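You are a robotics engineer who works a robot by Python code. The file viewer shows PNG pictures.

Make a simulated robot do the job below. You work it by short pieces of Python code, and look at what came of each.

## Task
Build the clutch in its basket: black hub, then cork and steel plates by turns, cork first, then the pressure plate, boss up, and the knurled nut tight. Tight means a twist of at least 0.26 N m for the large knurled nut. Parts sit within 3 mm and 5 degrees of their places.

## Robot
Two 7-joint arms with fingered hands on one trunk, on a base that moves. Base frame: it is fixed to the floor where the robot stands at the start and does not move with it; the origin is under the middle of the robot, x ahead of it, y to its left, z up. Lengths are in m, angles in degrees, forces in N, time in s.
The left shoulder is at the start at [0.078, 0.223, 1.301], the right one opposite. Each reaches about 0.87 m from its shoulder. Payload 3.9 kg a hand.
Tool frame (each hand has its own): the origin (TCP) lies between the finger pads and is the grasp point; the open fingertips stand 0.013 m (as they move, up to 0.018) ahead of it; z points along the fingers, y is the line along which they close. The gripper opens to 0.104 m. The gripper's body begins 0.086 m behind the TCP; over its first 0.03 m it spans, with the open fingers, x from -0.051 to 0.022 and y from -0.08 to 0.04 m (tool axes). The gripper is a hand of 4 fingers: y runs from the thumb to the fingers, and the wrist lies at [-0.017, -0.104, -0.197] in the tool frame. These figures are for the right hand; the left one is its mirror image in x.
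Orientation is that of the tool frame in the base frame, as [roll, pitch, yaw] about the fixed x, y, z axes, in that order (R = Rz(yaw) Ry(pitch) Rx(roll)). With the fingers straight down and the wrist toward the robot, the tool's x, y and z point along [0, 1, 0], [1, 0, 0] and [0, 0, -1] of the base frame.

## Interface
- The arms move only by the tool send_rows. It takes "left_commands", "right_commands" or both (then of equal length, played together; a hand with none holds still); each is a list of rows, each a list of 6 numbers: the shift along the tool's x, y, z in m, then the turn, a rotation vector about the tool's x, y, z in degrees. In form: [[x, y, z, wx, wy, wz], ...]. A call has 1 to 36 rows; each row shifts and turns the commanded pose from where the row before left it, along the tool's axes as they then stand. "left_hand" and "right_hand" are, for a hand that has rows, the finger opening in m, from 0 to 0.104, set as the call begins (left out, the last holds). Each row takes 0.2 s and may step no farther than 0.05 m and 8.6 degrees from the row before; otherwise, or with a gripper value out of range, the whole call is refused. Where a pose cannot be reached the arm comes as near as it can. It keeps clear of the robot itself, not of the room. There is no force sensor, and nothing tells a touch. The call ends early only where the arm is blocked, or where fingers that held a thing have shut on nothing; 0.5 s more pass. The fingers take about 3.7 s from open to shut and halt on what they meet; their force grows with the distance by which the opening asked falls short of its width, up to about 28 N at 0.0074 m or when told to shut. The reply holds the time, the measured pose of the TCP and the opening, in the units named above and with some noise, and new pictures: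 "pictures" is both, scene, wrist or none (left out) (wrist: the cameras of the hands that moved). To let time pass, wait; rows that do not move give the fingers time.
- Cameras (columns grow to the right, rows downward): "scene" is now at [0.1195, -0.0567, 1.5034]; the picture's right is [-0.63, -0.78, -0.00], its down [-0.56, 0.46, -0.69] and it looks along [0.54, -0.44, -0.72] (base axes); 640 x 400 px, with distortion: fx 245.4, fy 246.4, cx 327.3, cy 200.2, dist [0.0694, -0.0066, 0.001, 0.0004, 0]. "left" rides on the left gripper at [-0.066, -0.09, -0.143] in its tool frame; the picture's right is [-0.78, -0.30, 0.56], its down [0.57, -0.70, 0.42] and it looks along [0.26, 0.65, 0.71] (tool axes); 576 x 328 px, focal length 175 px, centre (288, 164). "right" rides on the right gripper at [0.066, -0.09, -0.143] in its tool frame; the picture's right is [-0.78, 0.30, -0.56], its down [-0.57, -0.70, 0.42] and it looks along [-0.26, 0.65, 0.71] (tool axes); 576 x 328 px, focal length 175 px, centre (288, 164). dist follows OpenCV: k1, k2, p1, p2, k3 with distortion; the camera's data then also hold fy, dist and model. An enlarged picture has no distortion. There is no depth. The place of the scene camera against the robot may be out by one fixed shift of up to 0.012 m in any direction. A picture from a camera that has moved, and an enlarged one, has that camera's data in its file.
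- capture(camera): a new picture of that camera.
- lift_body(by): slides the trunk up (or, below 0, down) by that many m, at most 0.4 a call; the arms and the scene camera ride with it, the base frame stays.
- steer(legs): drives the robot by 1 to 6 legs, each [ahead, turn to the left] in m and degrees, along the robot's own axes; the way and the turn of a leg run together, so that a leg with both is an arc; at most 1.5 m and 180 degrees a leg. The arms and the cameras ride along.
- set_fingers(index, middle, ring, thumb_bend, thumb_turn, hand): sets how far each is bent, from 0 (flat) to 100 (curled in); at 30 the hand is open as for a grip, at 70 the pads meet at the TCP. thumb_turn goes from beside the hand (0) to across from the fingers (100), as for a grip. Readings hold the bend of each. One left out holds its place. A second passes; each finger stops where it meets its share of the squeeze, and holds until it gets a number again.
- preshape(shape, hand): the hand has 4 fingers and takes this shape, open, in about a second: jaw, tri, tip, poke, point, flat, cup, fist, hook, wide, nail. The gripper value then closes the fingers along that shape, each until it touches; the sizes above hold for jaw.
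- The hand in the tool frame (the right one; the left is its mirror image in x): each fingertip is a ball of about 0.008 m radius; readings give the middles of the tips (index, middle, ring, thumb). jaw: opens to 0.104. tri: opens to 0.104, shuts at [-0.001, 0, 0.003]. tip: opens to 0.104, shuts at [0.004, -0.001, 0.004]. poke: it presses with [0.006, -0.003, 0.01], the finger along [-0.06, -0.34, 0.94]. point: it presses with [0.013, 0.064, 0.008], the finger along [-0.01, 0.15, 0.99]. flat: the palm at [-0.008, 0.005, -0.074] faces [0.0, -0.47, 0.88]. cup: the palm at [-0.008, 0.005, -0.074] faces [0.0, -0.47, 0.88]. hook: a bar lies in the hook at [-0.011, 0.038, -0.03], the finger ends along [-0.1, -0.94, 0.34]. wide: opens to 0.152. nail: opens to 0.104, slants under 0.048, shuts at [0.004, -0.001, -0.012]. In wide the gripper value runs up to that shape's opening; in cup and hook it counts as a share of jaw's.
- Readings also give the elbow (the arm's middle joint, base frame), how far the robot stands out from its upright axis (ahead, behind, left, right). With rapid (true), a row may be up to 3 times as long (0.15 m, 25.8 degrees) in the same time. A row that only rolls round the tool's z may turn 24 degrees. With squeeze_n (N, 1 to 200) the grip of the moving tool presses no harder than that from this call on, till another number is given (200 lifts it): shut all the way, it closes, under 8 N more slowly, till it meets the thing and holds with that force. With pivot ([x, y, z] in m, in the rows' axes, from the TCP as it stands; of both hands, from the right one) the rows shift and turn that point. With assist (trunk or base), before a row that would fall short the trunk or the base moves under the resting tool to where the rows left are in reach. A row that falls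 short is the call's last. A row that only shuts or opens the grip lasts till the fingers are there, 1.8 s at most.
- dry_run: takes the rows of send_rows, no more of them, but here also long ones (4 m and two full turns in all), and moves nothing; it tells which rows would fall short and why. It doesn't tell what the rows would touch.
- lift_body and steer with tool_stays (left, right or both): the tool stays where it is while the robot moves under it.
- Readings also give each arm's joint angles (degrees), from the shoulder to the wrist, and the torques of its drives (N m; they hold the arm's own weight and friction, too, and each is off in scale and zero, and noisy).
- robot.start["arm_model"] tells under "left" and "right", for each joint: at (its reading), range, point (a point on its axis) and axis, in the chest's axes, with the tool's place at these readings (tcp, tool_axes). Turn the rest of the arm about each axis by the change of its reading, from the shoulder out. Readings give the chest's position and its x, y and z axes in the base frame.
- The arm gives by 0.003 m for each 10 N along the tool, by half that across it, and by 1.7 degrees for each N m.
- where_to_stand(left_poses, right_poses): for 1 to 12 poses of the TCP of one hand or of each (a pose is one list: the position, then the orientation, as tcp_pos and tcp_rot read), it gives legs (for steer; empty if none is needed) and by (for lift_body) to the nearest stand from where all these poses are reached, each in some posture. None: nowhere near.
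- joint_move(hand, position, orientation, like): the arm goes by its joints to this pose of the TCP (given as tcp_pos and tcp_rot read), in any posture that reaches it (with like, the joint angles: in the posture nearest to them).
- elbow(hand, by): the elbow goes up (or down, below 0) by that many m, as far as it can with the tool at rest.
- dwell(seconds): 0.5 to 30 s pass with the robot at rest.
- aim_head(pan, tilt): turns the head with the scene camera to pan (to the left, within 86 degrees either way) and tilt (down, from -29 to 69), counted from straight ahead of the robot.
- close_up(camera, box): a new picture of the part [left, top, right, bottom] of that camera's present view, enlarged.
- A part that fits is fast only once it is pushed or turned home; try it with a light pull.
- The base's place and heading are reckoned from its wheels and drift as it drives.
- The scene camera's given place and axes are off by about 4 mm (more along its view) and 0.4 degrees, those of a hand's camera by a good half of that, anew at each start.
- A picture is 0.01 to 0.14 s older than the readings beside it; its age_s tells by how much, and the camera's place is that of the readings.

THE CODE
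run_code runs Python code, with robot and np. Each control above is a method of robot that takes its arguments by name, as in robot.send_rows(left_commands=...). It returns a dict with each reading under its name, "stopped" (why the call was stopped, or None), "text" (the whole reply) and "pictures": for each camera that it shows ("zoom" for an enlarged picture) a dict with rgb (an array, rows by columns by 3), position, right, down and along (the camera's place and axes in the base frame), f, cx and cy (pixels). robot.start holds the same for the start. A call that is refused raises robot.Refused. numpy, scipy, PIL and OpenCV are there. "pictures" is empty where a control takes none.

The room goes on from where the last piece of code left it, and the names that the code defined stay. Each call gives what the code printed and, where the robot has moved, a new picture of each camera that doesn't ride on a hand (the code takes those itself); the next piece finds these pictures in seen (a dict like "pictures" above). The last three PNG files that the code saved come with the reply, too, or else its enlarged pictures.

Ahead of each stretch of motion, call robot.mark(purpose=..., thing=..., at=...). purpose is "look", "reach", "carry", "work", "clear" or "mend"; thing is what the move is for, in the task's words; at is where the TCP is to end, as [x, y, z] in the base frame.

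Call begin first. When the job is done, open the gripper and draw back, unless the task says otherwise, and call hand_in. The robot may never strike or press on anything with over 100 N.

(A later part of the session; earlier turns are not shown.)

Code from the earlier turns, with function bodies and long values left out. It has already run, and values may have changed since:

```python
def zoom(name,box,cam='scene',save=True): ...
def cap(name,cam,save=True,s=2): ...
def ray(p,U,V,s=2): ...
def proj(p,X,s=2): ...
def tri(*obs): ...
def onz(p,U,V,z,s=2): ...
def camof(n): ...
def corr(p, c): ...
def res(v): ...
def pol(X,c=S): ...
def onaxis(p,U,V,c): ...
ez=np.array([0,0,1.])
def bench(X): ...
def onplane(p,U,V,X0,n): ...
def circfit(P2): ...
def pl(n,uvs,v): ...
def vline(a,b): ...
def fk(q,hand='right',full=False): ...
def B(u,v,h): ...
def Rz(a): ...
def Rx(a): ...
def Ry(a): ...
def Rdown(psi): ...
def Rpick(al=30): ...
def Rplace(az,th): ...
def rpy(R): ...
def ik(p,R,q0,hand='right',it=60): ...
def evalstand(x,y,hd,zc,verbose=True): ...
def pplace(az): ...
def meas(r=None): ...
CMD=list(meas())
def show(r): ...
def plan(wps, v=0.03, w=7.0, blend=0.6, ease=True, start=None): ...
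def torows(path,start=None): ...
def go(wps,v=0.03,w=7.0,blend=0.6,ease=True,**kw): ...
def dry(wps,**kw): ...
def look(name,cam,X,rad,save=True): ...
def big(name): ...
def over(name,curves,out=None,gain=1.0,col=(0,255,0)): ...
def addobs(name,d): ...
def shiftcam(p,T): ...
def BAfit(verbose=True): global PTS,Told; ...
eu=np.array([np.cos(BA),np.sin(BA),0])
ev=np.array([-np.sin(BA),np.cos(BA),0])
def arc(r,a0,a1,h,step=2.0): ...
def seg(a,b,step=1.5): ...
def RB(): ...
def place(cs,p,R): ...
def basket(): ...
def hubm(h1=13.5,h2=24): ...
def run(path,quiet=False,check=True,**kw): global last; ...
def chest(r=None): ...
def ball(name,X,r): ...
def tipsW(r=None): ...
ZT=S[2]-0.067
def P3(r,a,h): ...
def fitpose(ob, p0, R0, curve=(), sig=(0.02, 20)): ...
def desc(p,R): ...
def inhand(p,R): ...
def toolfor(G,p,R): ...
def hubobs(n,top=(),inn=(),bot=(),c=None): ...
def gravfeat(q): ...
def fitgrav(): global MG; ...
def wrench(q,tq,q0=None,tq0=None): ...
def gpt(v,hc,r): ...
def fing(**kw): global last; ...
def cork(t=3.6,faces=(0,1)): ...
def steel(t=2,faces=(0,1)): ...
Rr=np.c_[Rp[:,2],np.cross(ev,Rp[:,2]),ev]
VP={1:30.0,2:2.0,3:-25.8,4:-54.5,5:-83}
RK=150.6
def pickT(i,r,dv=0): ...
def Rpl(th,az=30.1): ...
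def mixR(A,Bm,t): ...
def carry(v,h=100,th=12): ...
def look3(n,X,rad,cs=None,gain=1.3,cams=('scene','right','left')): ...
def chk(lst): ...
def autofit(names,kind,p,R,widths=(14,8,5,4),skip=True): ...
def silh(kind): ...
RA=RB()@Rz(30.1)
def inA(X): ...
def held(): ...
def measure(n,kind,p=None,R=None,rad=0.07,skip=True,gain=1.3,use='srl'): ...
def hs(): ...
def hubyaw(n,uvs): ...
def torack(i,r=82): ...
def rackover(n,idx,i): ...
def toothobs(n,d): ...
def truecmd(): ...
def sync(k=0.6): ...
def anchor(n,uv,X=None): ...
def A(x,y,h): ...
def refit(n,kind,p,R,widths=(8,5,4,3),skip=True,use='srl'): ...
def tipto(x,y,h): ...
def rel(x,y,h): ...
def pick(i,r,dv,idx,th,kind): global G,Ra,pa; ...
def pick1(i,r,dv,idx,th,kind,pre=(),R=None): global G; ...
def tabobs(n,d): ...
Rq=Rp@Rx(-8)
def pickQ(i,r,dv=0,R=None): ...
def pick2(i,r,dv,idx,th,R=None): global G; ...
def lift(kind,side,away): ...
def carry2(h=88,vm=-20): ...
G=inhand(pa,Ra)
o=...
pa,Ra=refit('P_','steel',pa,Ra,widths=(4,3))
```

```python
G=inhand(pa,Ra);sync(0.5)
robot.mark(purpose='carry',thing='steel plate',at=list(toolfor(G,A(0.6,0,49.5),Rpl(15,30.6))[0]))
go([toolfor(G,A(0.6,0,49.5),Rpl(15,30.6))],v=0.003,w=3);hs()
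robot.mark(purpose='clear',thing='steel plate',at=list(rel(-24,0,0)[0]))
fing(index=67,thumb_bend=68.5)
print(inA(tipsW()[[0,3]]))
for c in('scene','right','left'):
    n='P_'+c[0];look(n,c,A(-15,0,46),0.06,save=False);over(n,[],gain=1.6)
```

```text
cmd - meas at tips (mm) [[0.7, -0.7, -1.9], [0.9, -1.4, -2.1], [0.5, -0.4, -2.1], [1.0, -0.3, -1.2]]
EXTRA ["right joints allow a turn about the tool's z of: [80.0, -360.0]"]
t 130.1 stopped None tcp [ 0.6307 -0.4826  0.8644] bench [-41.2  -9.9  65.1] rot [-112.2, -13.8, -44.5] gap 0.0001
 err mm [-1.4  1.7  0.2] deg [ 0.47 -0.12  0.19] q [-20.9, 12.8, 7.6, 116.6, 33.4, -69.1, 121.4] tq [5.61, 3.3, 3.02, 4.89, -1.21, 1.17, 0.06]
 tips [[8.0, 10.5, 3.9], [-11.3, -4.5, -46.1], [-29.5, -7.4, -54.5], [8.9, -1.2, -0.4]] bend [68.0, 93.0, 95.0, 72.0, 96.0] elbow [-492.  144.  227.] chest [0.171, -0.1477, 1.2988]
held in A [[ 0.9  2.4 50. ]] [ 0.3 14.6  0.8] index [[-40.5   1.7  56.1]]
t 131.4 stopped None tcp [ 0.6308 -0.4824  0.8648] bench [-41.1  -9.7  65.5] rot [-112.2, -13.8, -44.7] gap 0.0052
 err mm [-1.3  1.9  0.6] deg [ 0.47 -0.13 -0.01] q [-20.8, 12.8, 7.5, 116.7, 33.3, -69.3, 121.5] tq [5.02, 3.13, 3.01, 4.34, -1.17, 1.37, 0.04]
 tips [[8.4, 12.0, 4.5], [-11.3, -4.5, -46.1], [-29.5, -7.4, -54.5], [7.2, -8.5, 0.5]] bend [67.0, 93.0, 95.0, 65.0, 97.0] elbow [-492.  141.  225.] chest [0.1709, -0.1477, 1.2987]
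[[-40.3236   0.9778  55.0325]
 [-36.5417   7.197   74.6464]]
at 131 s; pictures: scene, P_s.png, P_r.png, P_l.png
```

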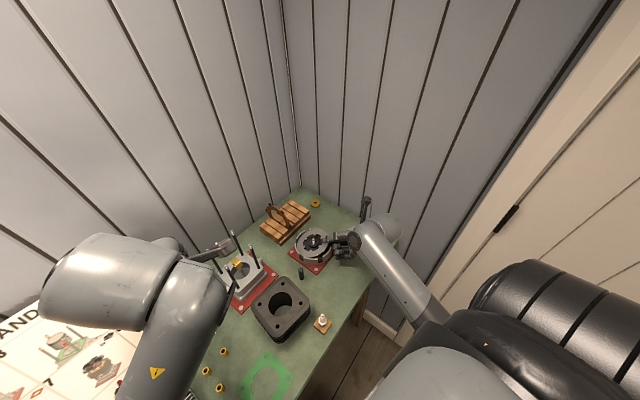

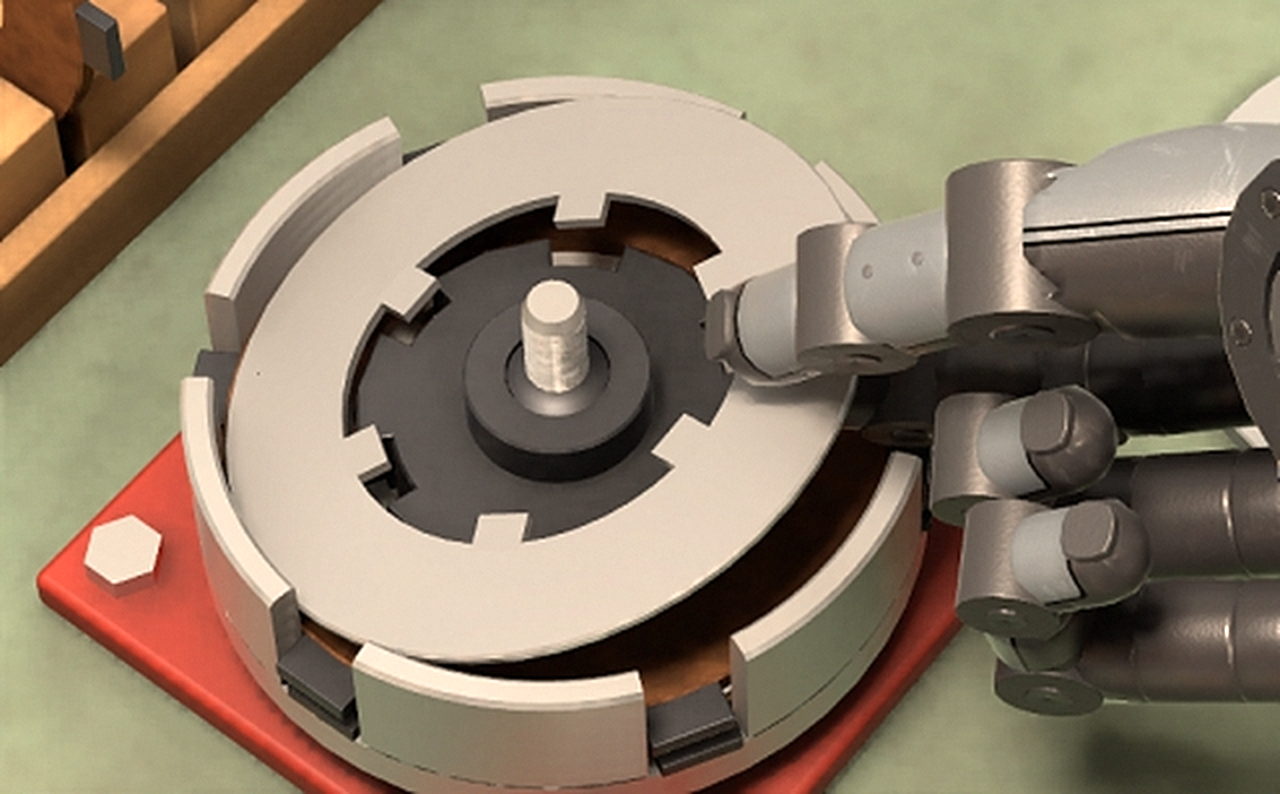

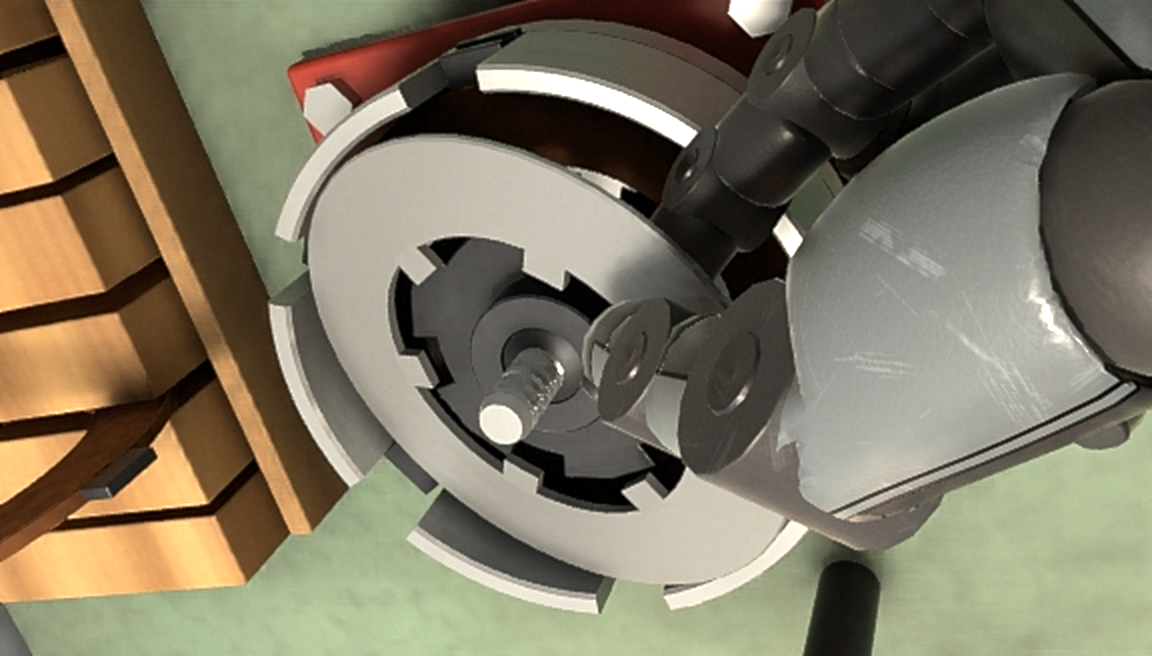

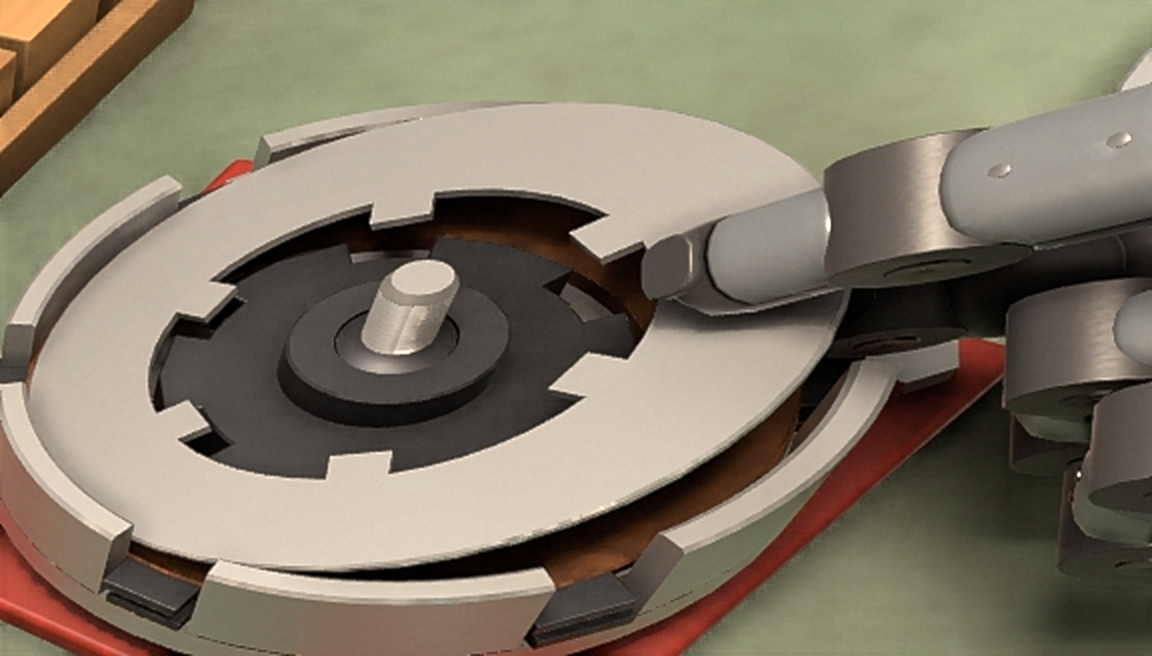

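```python
anchor('P_s',(552,301));anchor('P_r',(500.5,424));anchor('P_l',(423,277))
o=toothobs('P_s',{270:[(601,220),(553,222)],330:[(437,278),(405,313)],30:[(373,423),(387,460)],90:[(478,515),(529,513)],150:[(652,452),(685,412)]})
o+=toothobs('P_r',{210:[(560,288),(523,268)],270:[(436,266),(420,285)]})
o+=toothobs('P_l',{90:[(329,457),(391,450)],270:[(431,213),(369,222)],30:[(187,401),(209,428)],150:[(548,390),(586,352)],210:[(602,259),(569,234)]})
pa,Ra=fitpose(o,A(0,0,52),Rpl(15))
pa,Ra=refit('P_','steel',pa,Ra,widths=(4,3));truecmd()
```

```text
P_s shift [ 0.2  0.8 -0.5]
P_r shift [ 0.5 -2.   0.1]
P_l shift [ 0.6  0.9 -0.8]
fit rms px 2.31 max 6.1
auto n 597 med 0.72 bench [ 1.4  1.7 49.6] rpy in bench [ 0.4 17.3 28.3]
 in A [[ 2.1  0.8 49.6]] rpy [ 0.4 17.3 -1.8] index tip [[-40.3   1.   55. ]] tips in plate [[-42.1, -1.2, -7.4], [-44.5, 5.3, 12.3]]
cmd - meas at tips (mm) [[0.9, -2.2, -0.9], [1.8, -2.6, -1.2], [1.6, -2.0, -1.5], [2.3, -2.7, -1.5]]
at 131 s; pictures: scene
```

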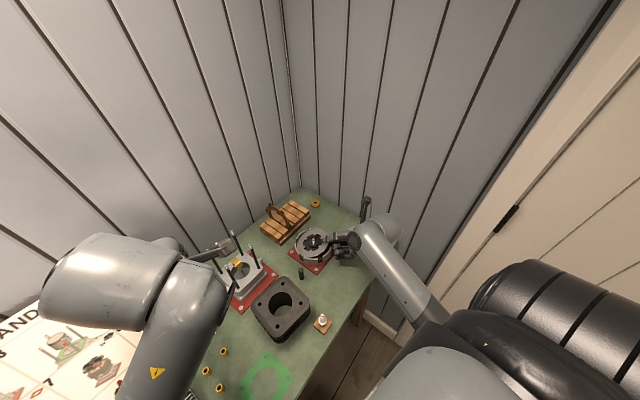

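```python
go([rel(0,0.7,3.5)+(0.002,),rel(-25,0.7,1.5)],v=0.008)
print(inA(tipsW()[[0,3]]))
for c in('scene','right','left'):
    n='P_'+c[0];look(n,c,A(-10,0,42),0.055,save=False);over(n,[],gain=1.4)
```

```text
EXTRA ["right joints allow a turn about the tool's z of: [80.0, -360.0]"]
t 133.3 stopped None tcp [ 0.6135 -0.5009  0.8661] bench [-62.1 -23.9  66.8] rot [-112.2, -13.9, -44.5] gap 0.0079
 err mm [ 0.2 -0.1  0.4] deg [ 0.4 -0.2  0.2] q [-23.3, 13.7, 10.3, 117.9, 36.7, -69.3, 118.9] tq [3.75, 3.34, 2.14, 4.84, -0.59, 0.53, -0.01]
 tips [[8.3, 11.4, 4.5], [-11.3, -4.5, -46.1], [-29.5, -7.4, -54.5], [6.0, -11.3, 2.6]] bend [67.0, 93.0, 95.0, 68.0, 97.0] elbow [-507.  139.  231.] chest [0.1721, -0.1472, 1.2991]
[[-65.3331  -0.5881  56.8673]
 [-58.8645   7.1709  77.4134]]
at 133 s; pictures: scene, P_s.png, P_r.png, P_l.png
```

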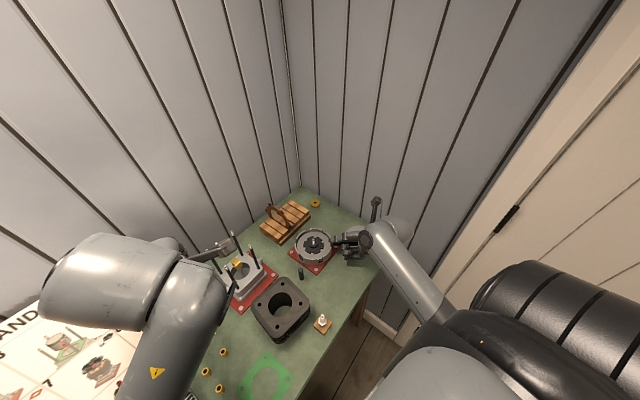

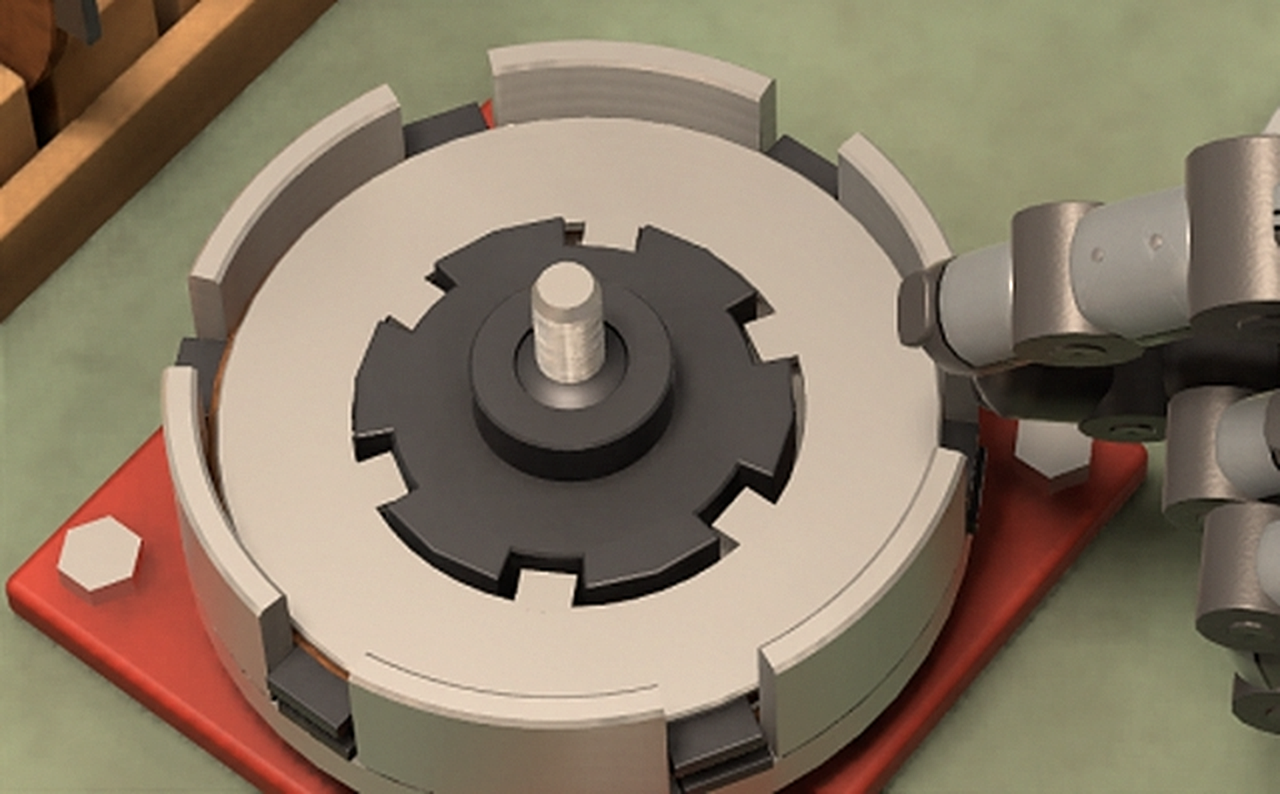

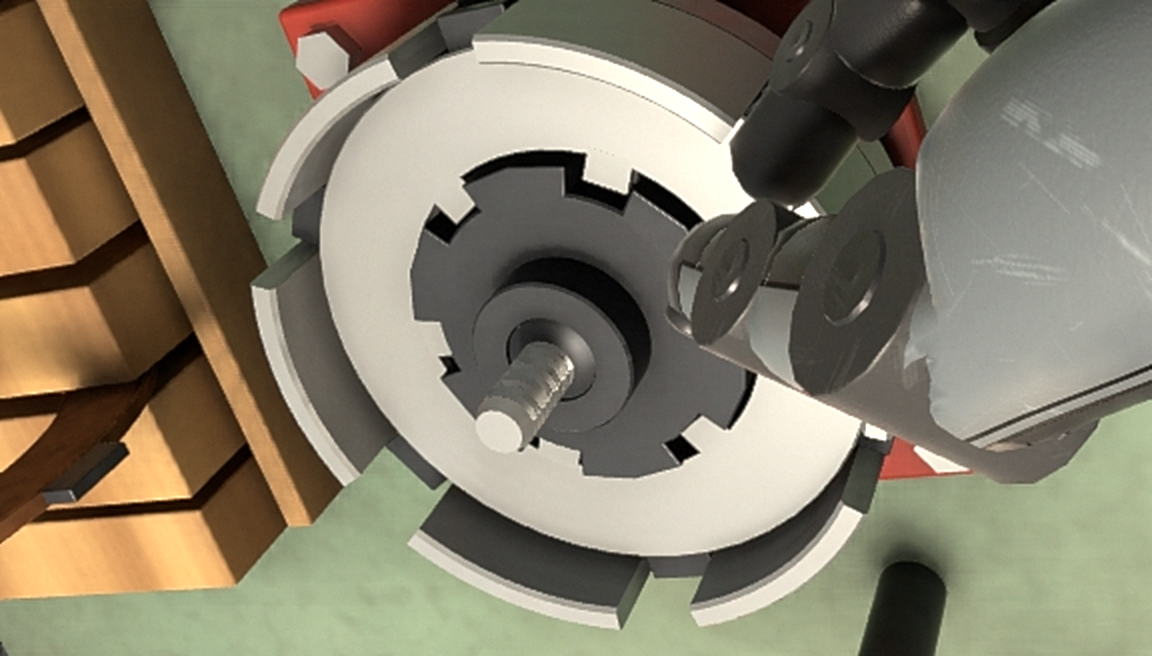

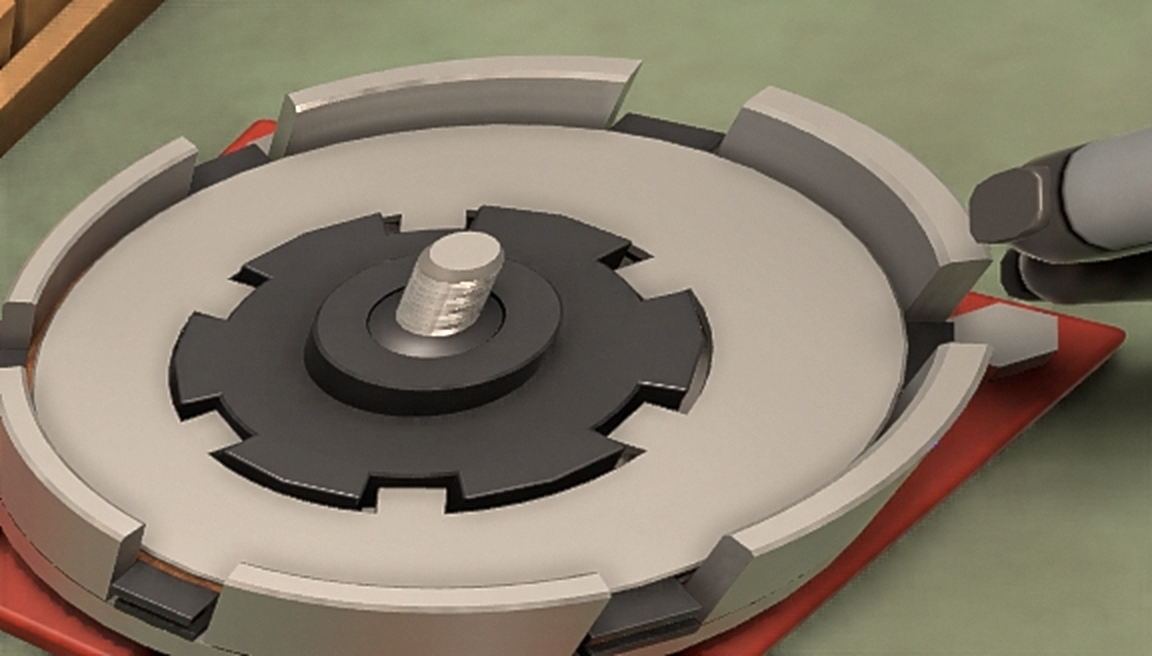

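```python
anchor('P_s',(566,285));anchor('P_r',(499,431));anchor('P_l',(464,251))
refit('P_','steel',A(-0.5,0,34.5),Rpl(0),skip=False)
gq=np.array([0.008,0.005,0.0035]);VP[2]=1.2
robot.mark(purpose='reach',thing='cork plate',at=list(pickQ(2,44)[0]))
fing(index=62.5)
sync(1.0)
go([(CMD[0]+ez*0.04,CMD[1]),(B(15,-20,150),mixR(CMD[1],Rq,0.55)),pickQ(2,107),pickQ(2,82)+(0.015,)],w=8)
rackover('L_r',[2],2)
print('pinch in plate',((tipsW()[[0,3]]-B(RK,VP[2],60.8))@Rr*1000).round(1).tolist())
```

```text
P_s shift [ 0.2  0.6 -0.4]
P_r shift [ 0.8 -1.1  0.7]
P_l shift [-0.8  1.3 -0.9]
auto n 503 med 0.93 bench [-0.6 -0.3 34.4] rpy in bench [ 0.2 -0.1 30.9]
 in A [[-0.6  0.  34.4]] rpy [ 0.2 -0.1  0.8] index tip [[-65.3  -0.6  56.9]] tips in plate [[-64.7, 0.3, 22.6], [-58.1, 8.1, 43.1]]
t 134.2 stopped None tcp [ 0.6136 -0.5006  0.866 ] bench [-61.9 -23.7  66.7] rot [-112.2, -13.8, -44.4] gap 0.016
 err mm [0.3 0.2 0.3] deg [ 0.47 -0.12  0.29] q [-23.3, 13.7, 10.3, 117.9, 36.7, -69.3, 118.9] tq [3.31, 2.9, 2.15, 4.91, -0.63, 0.59, 0.04]
 tips [[7.9, 17.8, 4.0], [-11.3, -4.5, -46.1], [-29.5, -7.4, -54.5], [7.7, -12.2, 2.7]] bend [62.0, 93.0, 95.0, 67.0, 97.0] elbow [-507.  139.  231.] chest [0.1721, -0.1472, 1.2991]
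cmd - meas at tips (mm) [[0.1, -0.7, -1.0], [0.5, -0.9, -1.0], [0.1, 0.1, -1.4], [0.5, -0.6, -0.9]]
EXTRA ["right joints allow a turn about the tool's z of: [100.0, -360.0]"]
t 137.7 stopped None tcp [ 0.7669 -0.4345  0.9297] bench [102.2   6.9 130.4] rot [171.9, -30.0, 12.8] gap 0.016
 err mm [0.9 0.5 0.2] deg [-0.08 -0.02 -0.02] q [12.7, 28.4, -34.2, 96.9, -21.7, -88.3, 126.8] tq [11.3, 2.27, 3.97, 3.97, -1.53, 0.16, 0.07]
 tips [[7.9, 17.8, 4.0], [-11.3, -4.5, -46.1], [-29.5, -7.4, -54.5], [7.7, -12.2, 2.7]] bend [62.0, 93.0, 95.0, 67.0, 97.0] elbow [-335.   47.  248.] chest [0.1722, -0.147, 1.2991]
pinch in plate [[-83.0, -0.8, -12.5], [-80.0, -0.6, 17.4]]
at 138 s; pictures: scene, L_r.png
```

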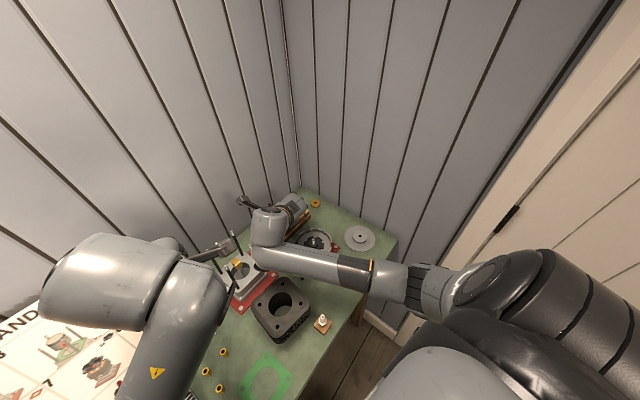

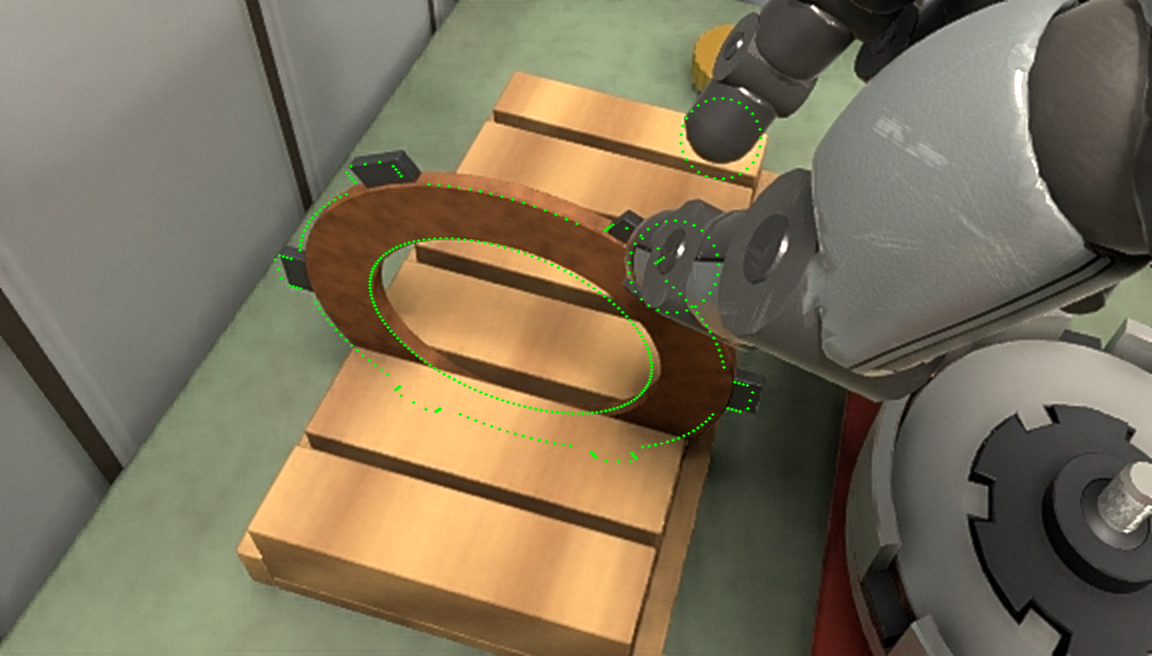

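```python
pick2(2,44.5,0,73.3,75.4)
lift('cork',(meas()[0]-CMD[0])@ev,0)
```

```text
EXTRA ["right joints allow a turn about the tool's z of: [100.0, -360.0]"]
t 139.1 stopped None tcp [ 0.7825 -0.4306  0.8966] bench [118.3   7.3  97.3] rot [172.0, -30.0, 12.7] gap 0.016
 err mm [-1.8  0.2 -0.5] deg [ 0.   -0.   -0.07] q [14.9, 26.0, -35.7, 88.5, -22.7, -83.8, 129.9] tq [11.85, 1.34, 3.51, 4.32, -1.46, 0.0, 0.05]
 tips [[7.9, 17.8, 4.0], [-11.3, -4.5, -46.1], [-29.5, -7.4, -54.5], [7.7, -12.2, 2.7]] bend [62.0, 93.0, 95.0, 67.0, 97.0] elbow [-322.   58.  250.] chest [0.1722, -0.1471, 1.2991]
pinch in plate [[-46.3, 1.9, -12.1], [-43.4, 2.0, 17.8]]
t 140.4 stopped None tcp [ 0.7852 -0.4291  0.8963] bench [121.3   8.1  97. ] rot [172.0, -29.9, 12.8] gap 0.0
 err mm [ 0.9  1.7 -0.8] deg [-0.02  0.1   0.03] q [14.9, 25.9, -35.8, 88.4, -22.7, -83.8, 129.9] tq [12.41, 2.19, 4.38, 3.77, -2.08, -0.32, 0.13]
 tips [[8.5, 13.8, 4.1], [-11.3, -4.5, -46.1], [-29.5, -7.4, -54.5], [8.8, -0.3, -0.1]] bend [65.0, 93.0, 95.0, 75.0, 97.0] elbow [-322.   58.  250.] chest [0.1726, -0.1467, 1.3006]
pinch in plate [[-43.8, -1.2, -7.3], [-46.0, -1.5, 7.2]]
EXTRA ["right joints allow a turn about the tool's z of: [100.0, -360.0]"]
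t 141.8 stopped None tcp [ 0.7838 -0.4296  0.9477] bench [119.8   8.  148.4] rot [172.0, -29.9, 12.7] gap 0.0
 err mm [-0.2 -0.2  0.6] deg [-0.02  0.1  -0.07] q [16.0, 27.1, -33.4, 95.5, -20.7, -89.8, 124.9] tq [12.7, 1.55, 3.95, 4.0, -1.63, 0.08, 0.04]
 tips [[8.2, 16.6, 4.9], [-11.3, -4.5, -46.1], [-29.5, -7.4, -54.5], [9.5, 3.9, -2.0]] bend [62.0, 93.0, 95.0, 77.0, 97.0] elbow [-316.   53.  256.] chest [0.1726, -0.1475, 1.3001]
at 142 s; pictures: scene, L_r.png
```

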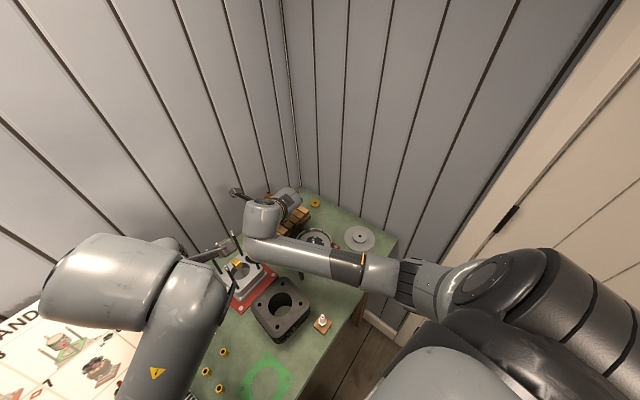

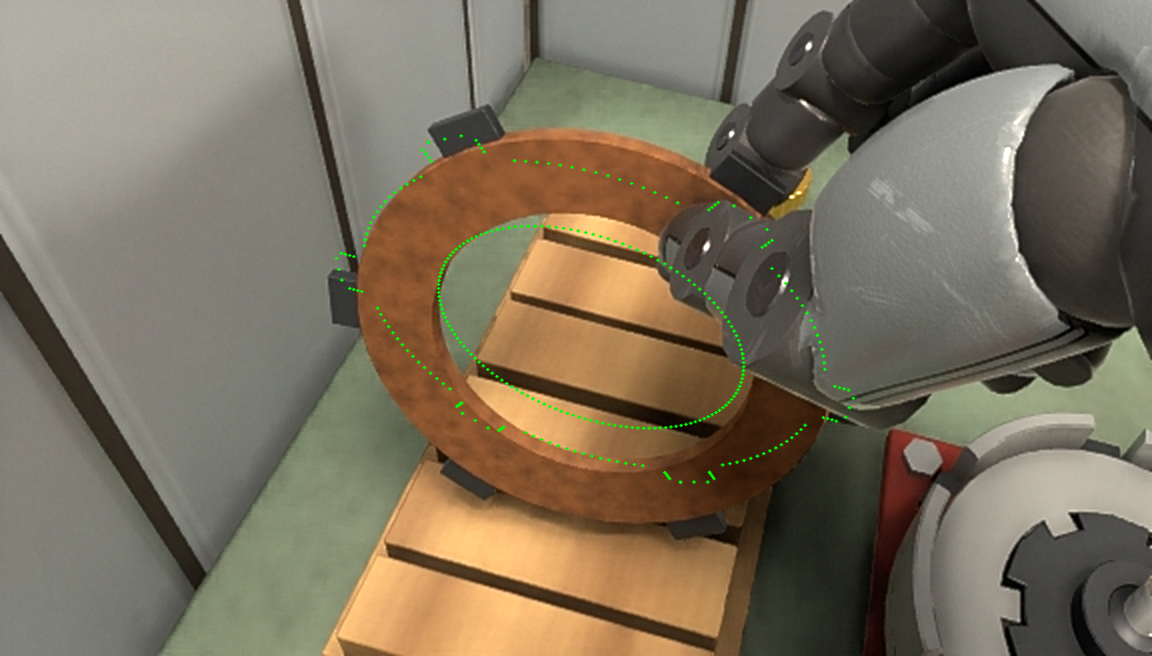

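```python
cv=[('L_r',arc(53.5,0,360,1.65,.5),[(370,228),(402,186),(560,138),(640,149),(380,388),(420,438),(560,514),(640,523),(780,480)]),('L_r',arc(35.7,0,360,1.65,.5),[(433,315),(462,241),(560,212),(640,223),(520,443),(620,472),(700,458)])]
p,R=held();R1=R@Ry(-15);pa,Ra=fitpose(tabobs('L_r',{240:[(484,107),(429,130)],300:[(328,274),(330,323)]}),tipsW()[0]+R1[:,0]*0.041,R1,cv);desc(pa,Ra)
G=inhand(pa,Ra)
tE=toolfor(G,B(0,0,87),Rpl(12));p0,R0=CMD
Rm=mixR(R0,tE[1],0.5);w3=(B(70,10,135)-Rm@G[0],Rm)
Rm=mixR(R0,tE[1],0.95);w4=(B(5,0,115)-Rm@G[0],Rm)
go([(p0+ez*0.02-eu*0.01,R0),w3,w4,tE+(0.018,)],v=0.025,w=6)
hs();pa,Ra=measure('N_','cork')
```

```text
fit rms px 2.37 max 6.0
bench [147.    6.2 115. ] rpy in bench [-61.2  59.   27.9]
EXTRA ["right joints allow a turn about the tool's z of: [50.0, -360.0]"]
t 145.9 stopped None tcp [ 0.6367 -0.4825  0.9077] bench [-35.4 -11.1 108.4] rot [-123.8, -5.2, -48.1] gap 0.0
 err mm [ 1.7 -0.   2. ] deg [-0.03 -0.12 -0.14] q [-12.0, 13.5, 7.0, 120.9, 25.8, -92.8, 136.5] tq [6.25, 2.39, 1.76, 5.34, -0.68, 0.63, -0.03]
 tips [[8.2, 16.6, 4.9], [-11.3, -4.5, -46.1], [-29.5, -7.4, -54.5], [9.5, 3.9, -2.0]] bend [62.0, 93.0, 95.0, 77.0, 97.0] elbow [-446.  124.  216.] chest [0.1727, -0.1476, 1.3002]
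held in A [[ 1.2 -1.3 89.1]] [-0.1 11.9 -0.2] index [[-41.5  -1.5  92.7]]
auto n 533 med 0.83 bench [ 1.3 -2.1 89.8] rpy in bench [-0.1 14.5 28.8]
 in A [[ 0.1 -2.5 89.8]] rpy [-0.1 14.5 -1.3] index tip [[-41.5  -1.5  92.7]] tips in plate [[-41.0, 0.1, -7.7], [-43.3, 0.1, 6.7]]
at 146 s; pictures: scene, N_s.png, N_r.png, N_l.png
```

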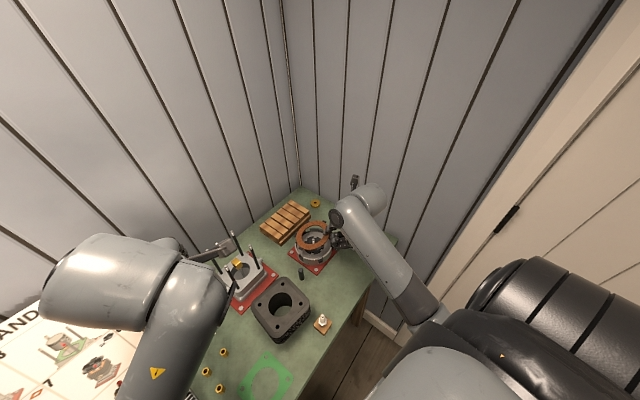

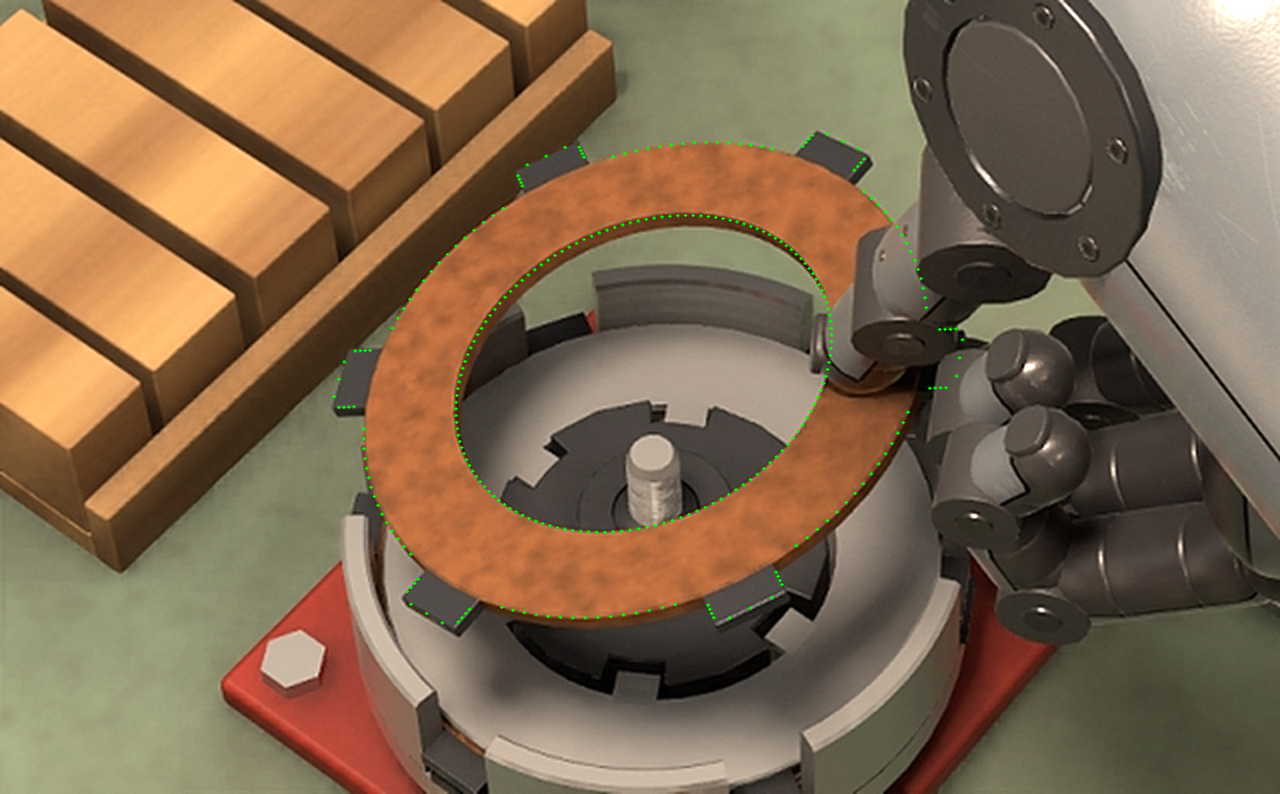

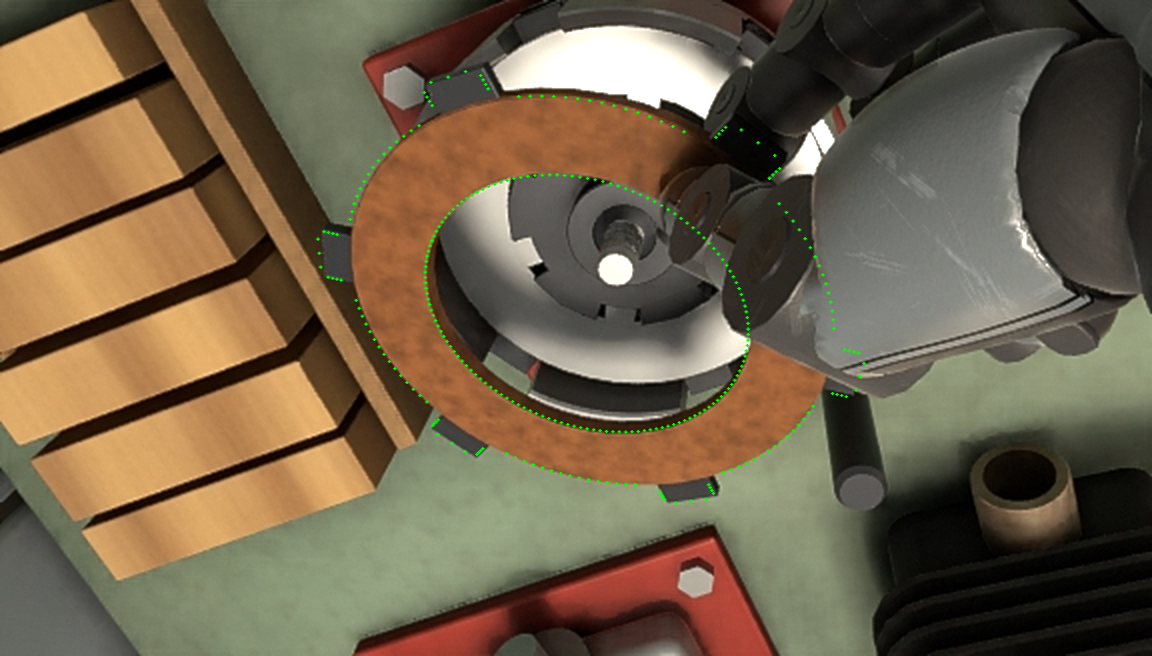

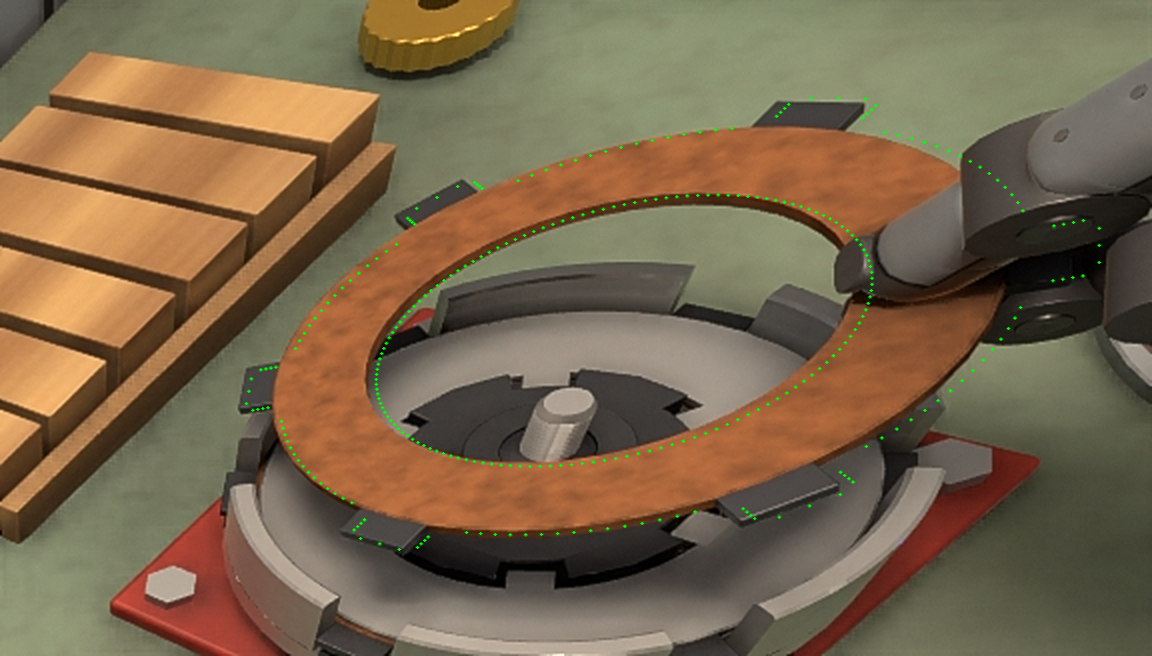

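```python
import inspect
anchor('N_s',(652,453));anchor('N_r',(615.5,269));anchor('N_l',(567,402))
pa,Ra=refit('N_','cork',pa,Ra)
P,N,t=silh('cork');P=P+[0,0,t/2]
for c in 'srl': over('N_'+c,place([P],pa,Ra),gain=1.3)
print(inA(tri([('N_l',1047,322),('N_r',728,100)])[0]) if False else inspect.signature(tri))
```

```text
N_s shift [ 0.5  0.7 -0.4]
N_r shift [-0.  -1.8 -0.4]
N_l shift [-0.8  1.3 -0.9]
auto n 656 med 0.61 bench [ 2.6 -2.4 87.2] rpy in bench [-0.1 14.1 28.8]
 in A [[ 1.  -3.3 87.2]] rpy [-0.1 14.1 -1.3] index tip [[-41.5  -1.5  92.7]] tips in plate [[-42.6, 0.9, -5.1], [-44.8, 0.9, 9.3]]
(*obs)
at 146 s; pictures: N_s.png, N_r.png, N_l.png
```

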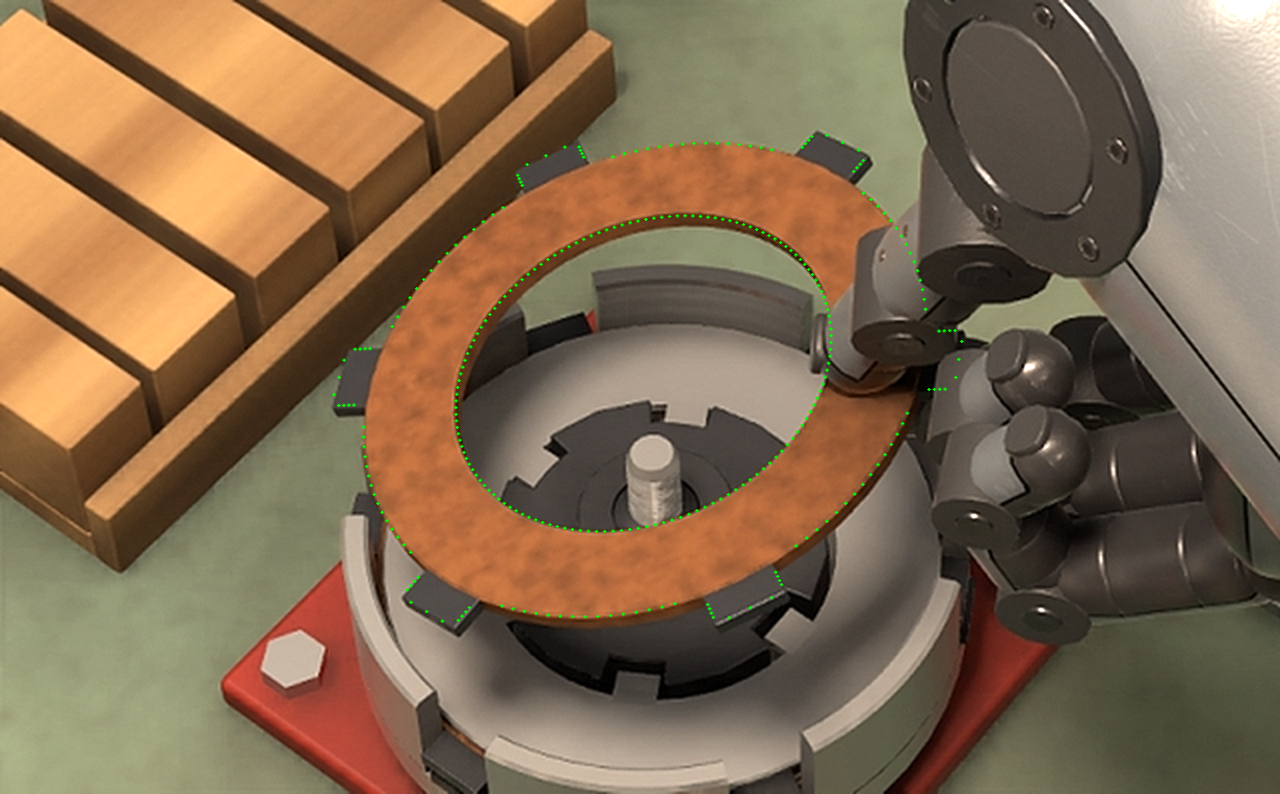

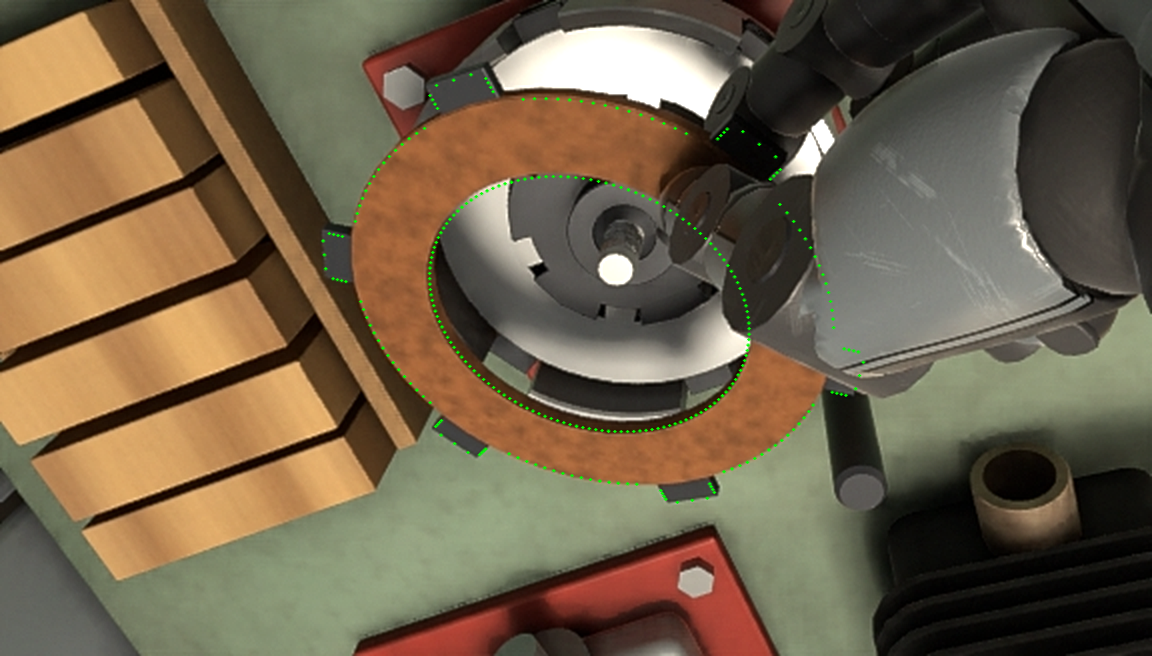

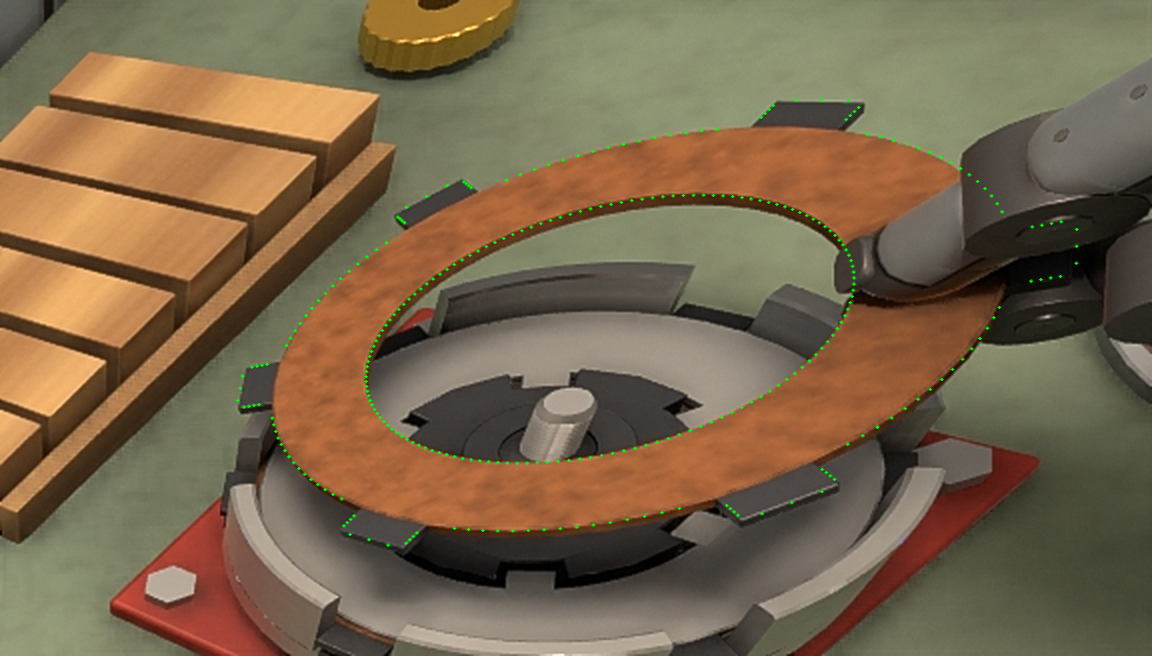

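```python
X=tri(('N_l',1047,322),('N_r',728,100));print(X)
X0=X[0] if isinstance(X,tuple) else X
print(inA(X0).round(1), ((X0-pa)@Ra*1000).round(1))
```

```text
(array([ 0.6303, -0.5071,  0.8799]), array([0.0041, 0.0041]))
[[-57.6  -5.6  80.6]] [-55.2  -3.5 -20.7]
at 146 s; pictures: none, as the robot has not moved
```

```python
def dip(ol,orr,R):
    c1,d1=ray(*ol);c2,d2=ray(*orr)
    s=np.linalg.solve(np.c_[d1,-d2,-R[:,1]],c2-c1)
    return (c1+s[0]*d1+c2+s[1]*d2)/2,s[2]
X,w=dip(('N_l',1047,322),('N_r',728,100),Ra);print(inA(X).round(1),w,((X-pa)@Ra*1000).round(1))
```

```text
[[-57.1  -1.6  92.9]] 0.016760382007341763 [-57.8   0.4  -8.7]
at 146 s; pictures: none, as the robot has not moved
```

```python
G=inhand(pa,Ra);sync(0.8)
robot.mark(purpose='carry',thing='cork plate',at=list(map(float,toolfor(G,A(0.6,0,50),Rpl(13,30.1))[0])))
go([toolfor(G,A(0.6,0,78),Rpl(13,30.1)),toolfor(G,A(0.6,0,62),Rpl(13,30.1))],v=0.007)
pa,Ra=measure('O_','cork')
```

```text
cmd - meas at tips (mm) [[-2.0, 0.2, -2.4], [-1.6, -0.3, -2.3], [-1.9, 0.5, -2.1], [-1.4, -0.3, -1.8]]
EXTRA ["right joints allow a turn about the tool's z of: [50.0, -360.0]"]
t 147.3 stopped None tcp [ 0.634  -0.4816  0.8817] bench [-37.8  -9.7  82.4] rot [-123.0, -5.1, -47.0] gap 0.0
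 err mm [-0.2 -0.2 -0.1] deg [-0.19  0.17 -0.06] q [-13.2, 13.0, 6.8, 117.9, 26.4, -88.7, 133.3] tq [5.55, 2.56, 1.67, 5.23, -0.79, 0.57, 0.01]
 tips [[8.2, 16.6, 4.9], [-11.3, -4.5, -46.1], [-29.5, -7.4, -54.5], [9.5, 3.9, -2.0]] bend [62.0, 93.0, 95.0, 77.0, 97.0] elbow [-455.  129.  221.] chest [0.1727, -0.1474, 1.3002]
auto n 447 med 0.84 bench [-0.9  0.9 66.4] rpy in bench [ 0.4 13.2 30.4]
 in A [[-0.3  1.2 66.4]] rpy [ 0.4 13.2  0.3] index tip [[-42.5   1.   66.6]] tips in plate [[-41.0, -0.1, -9.5], [-43.2, -0.0, 4.9]]
at 147 s; pictures: scene, O_s.png, O_r.png, O_l.png
```

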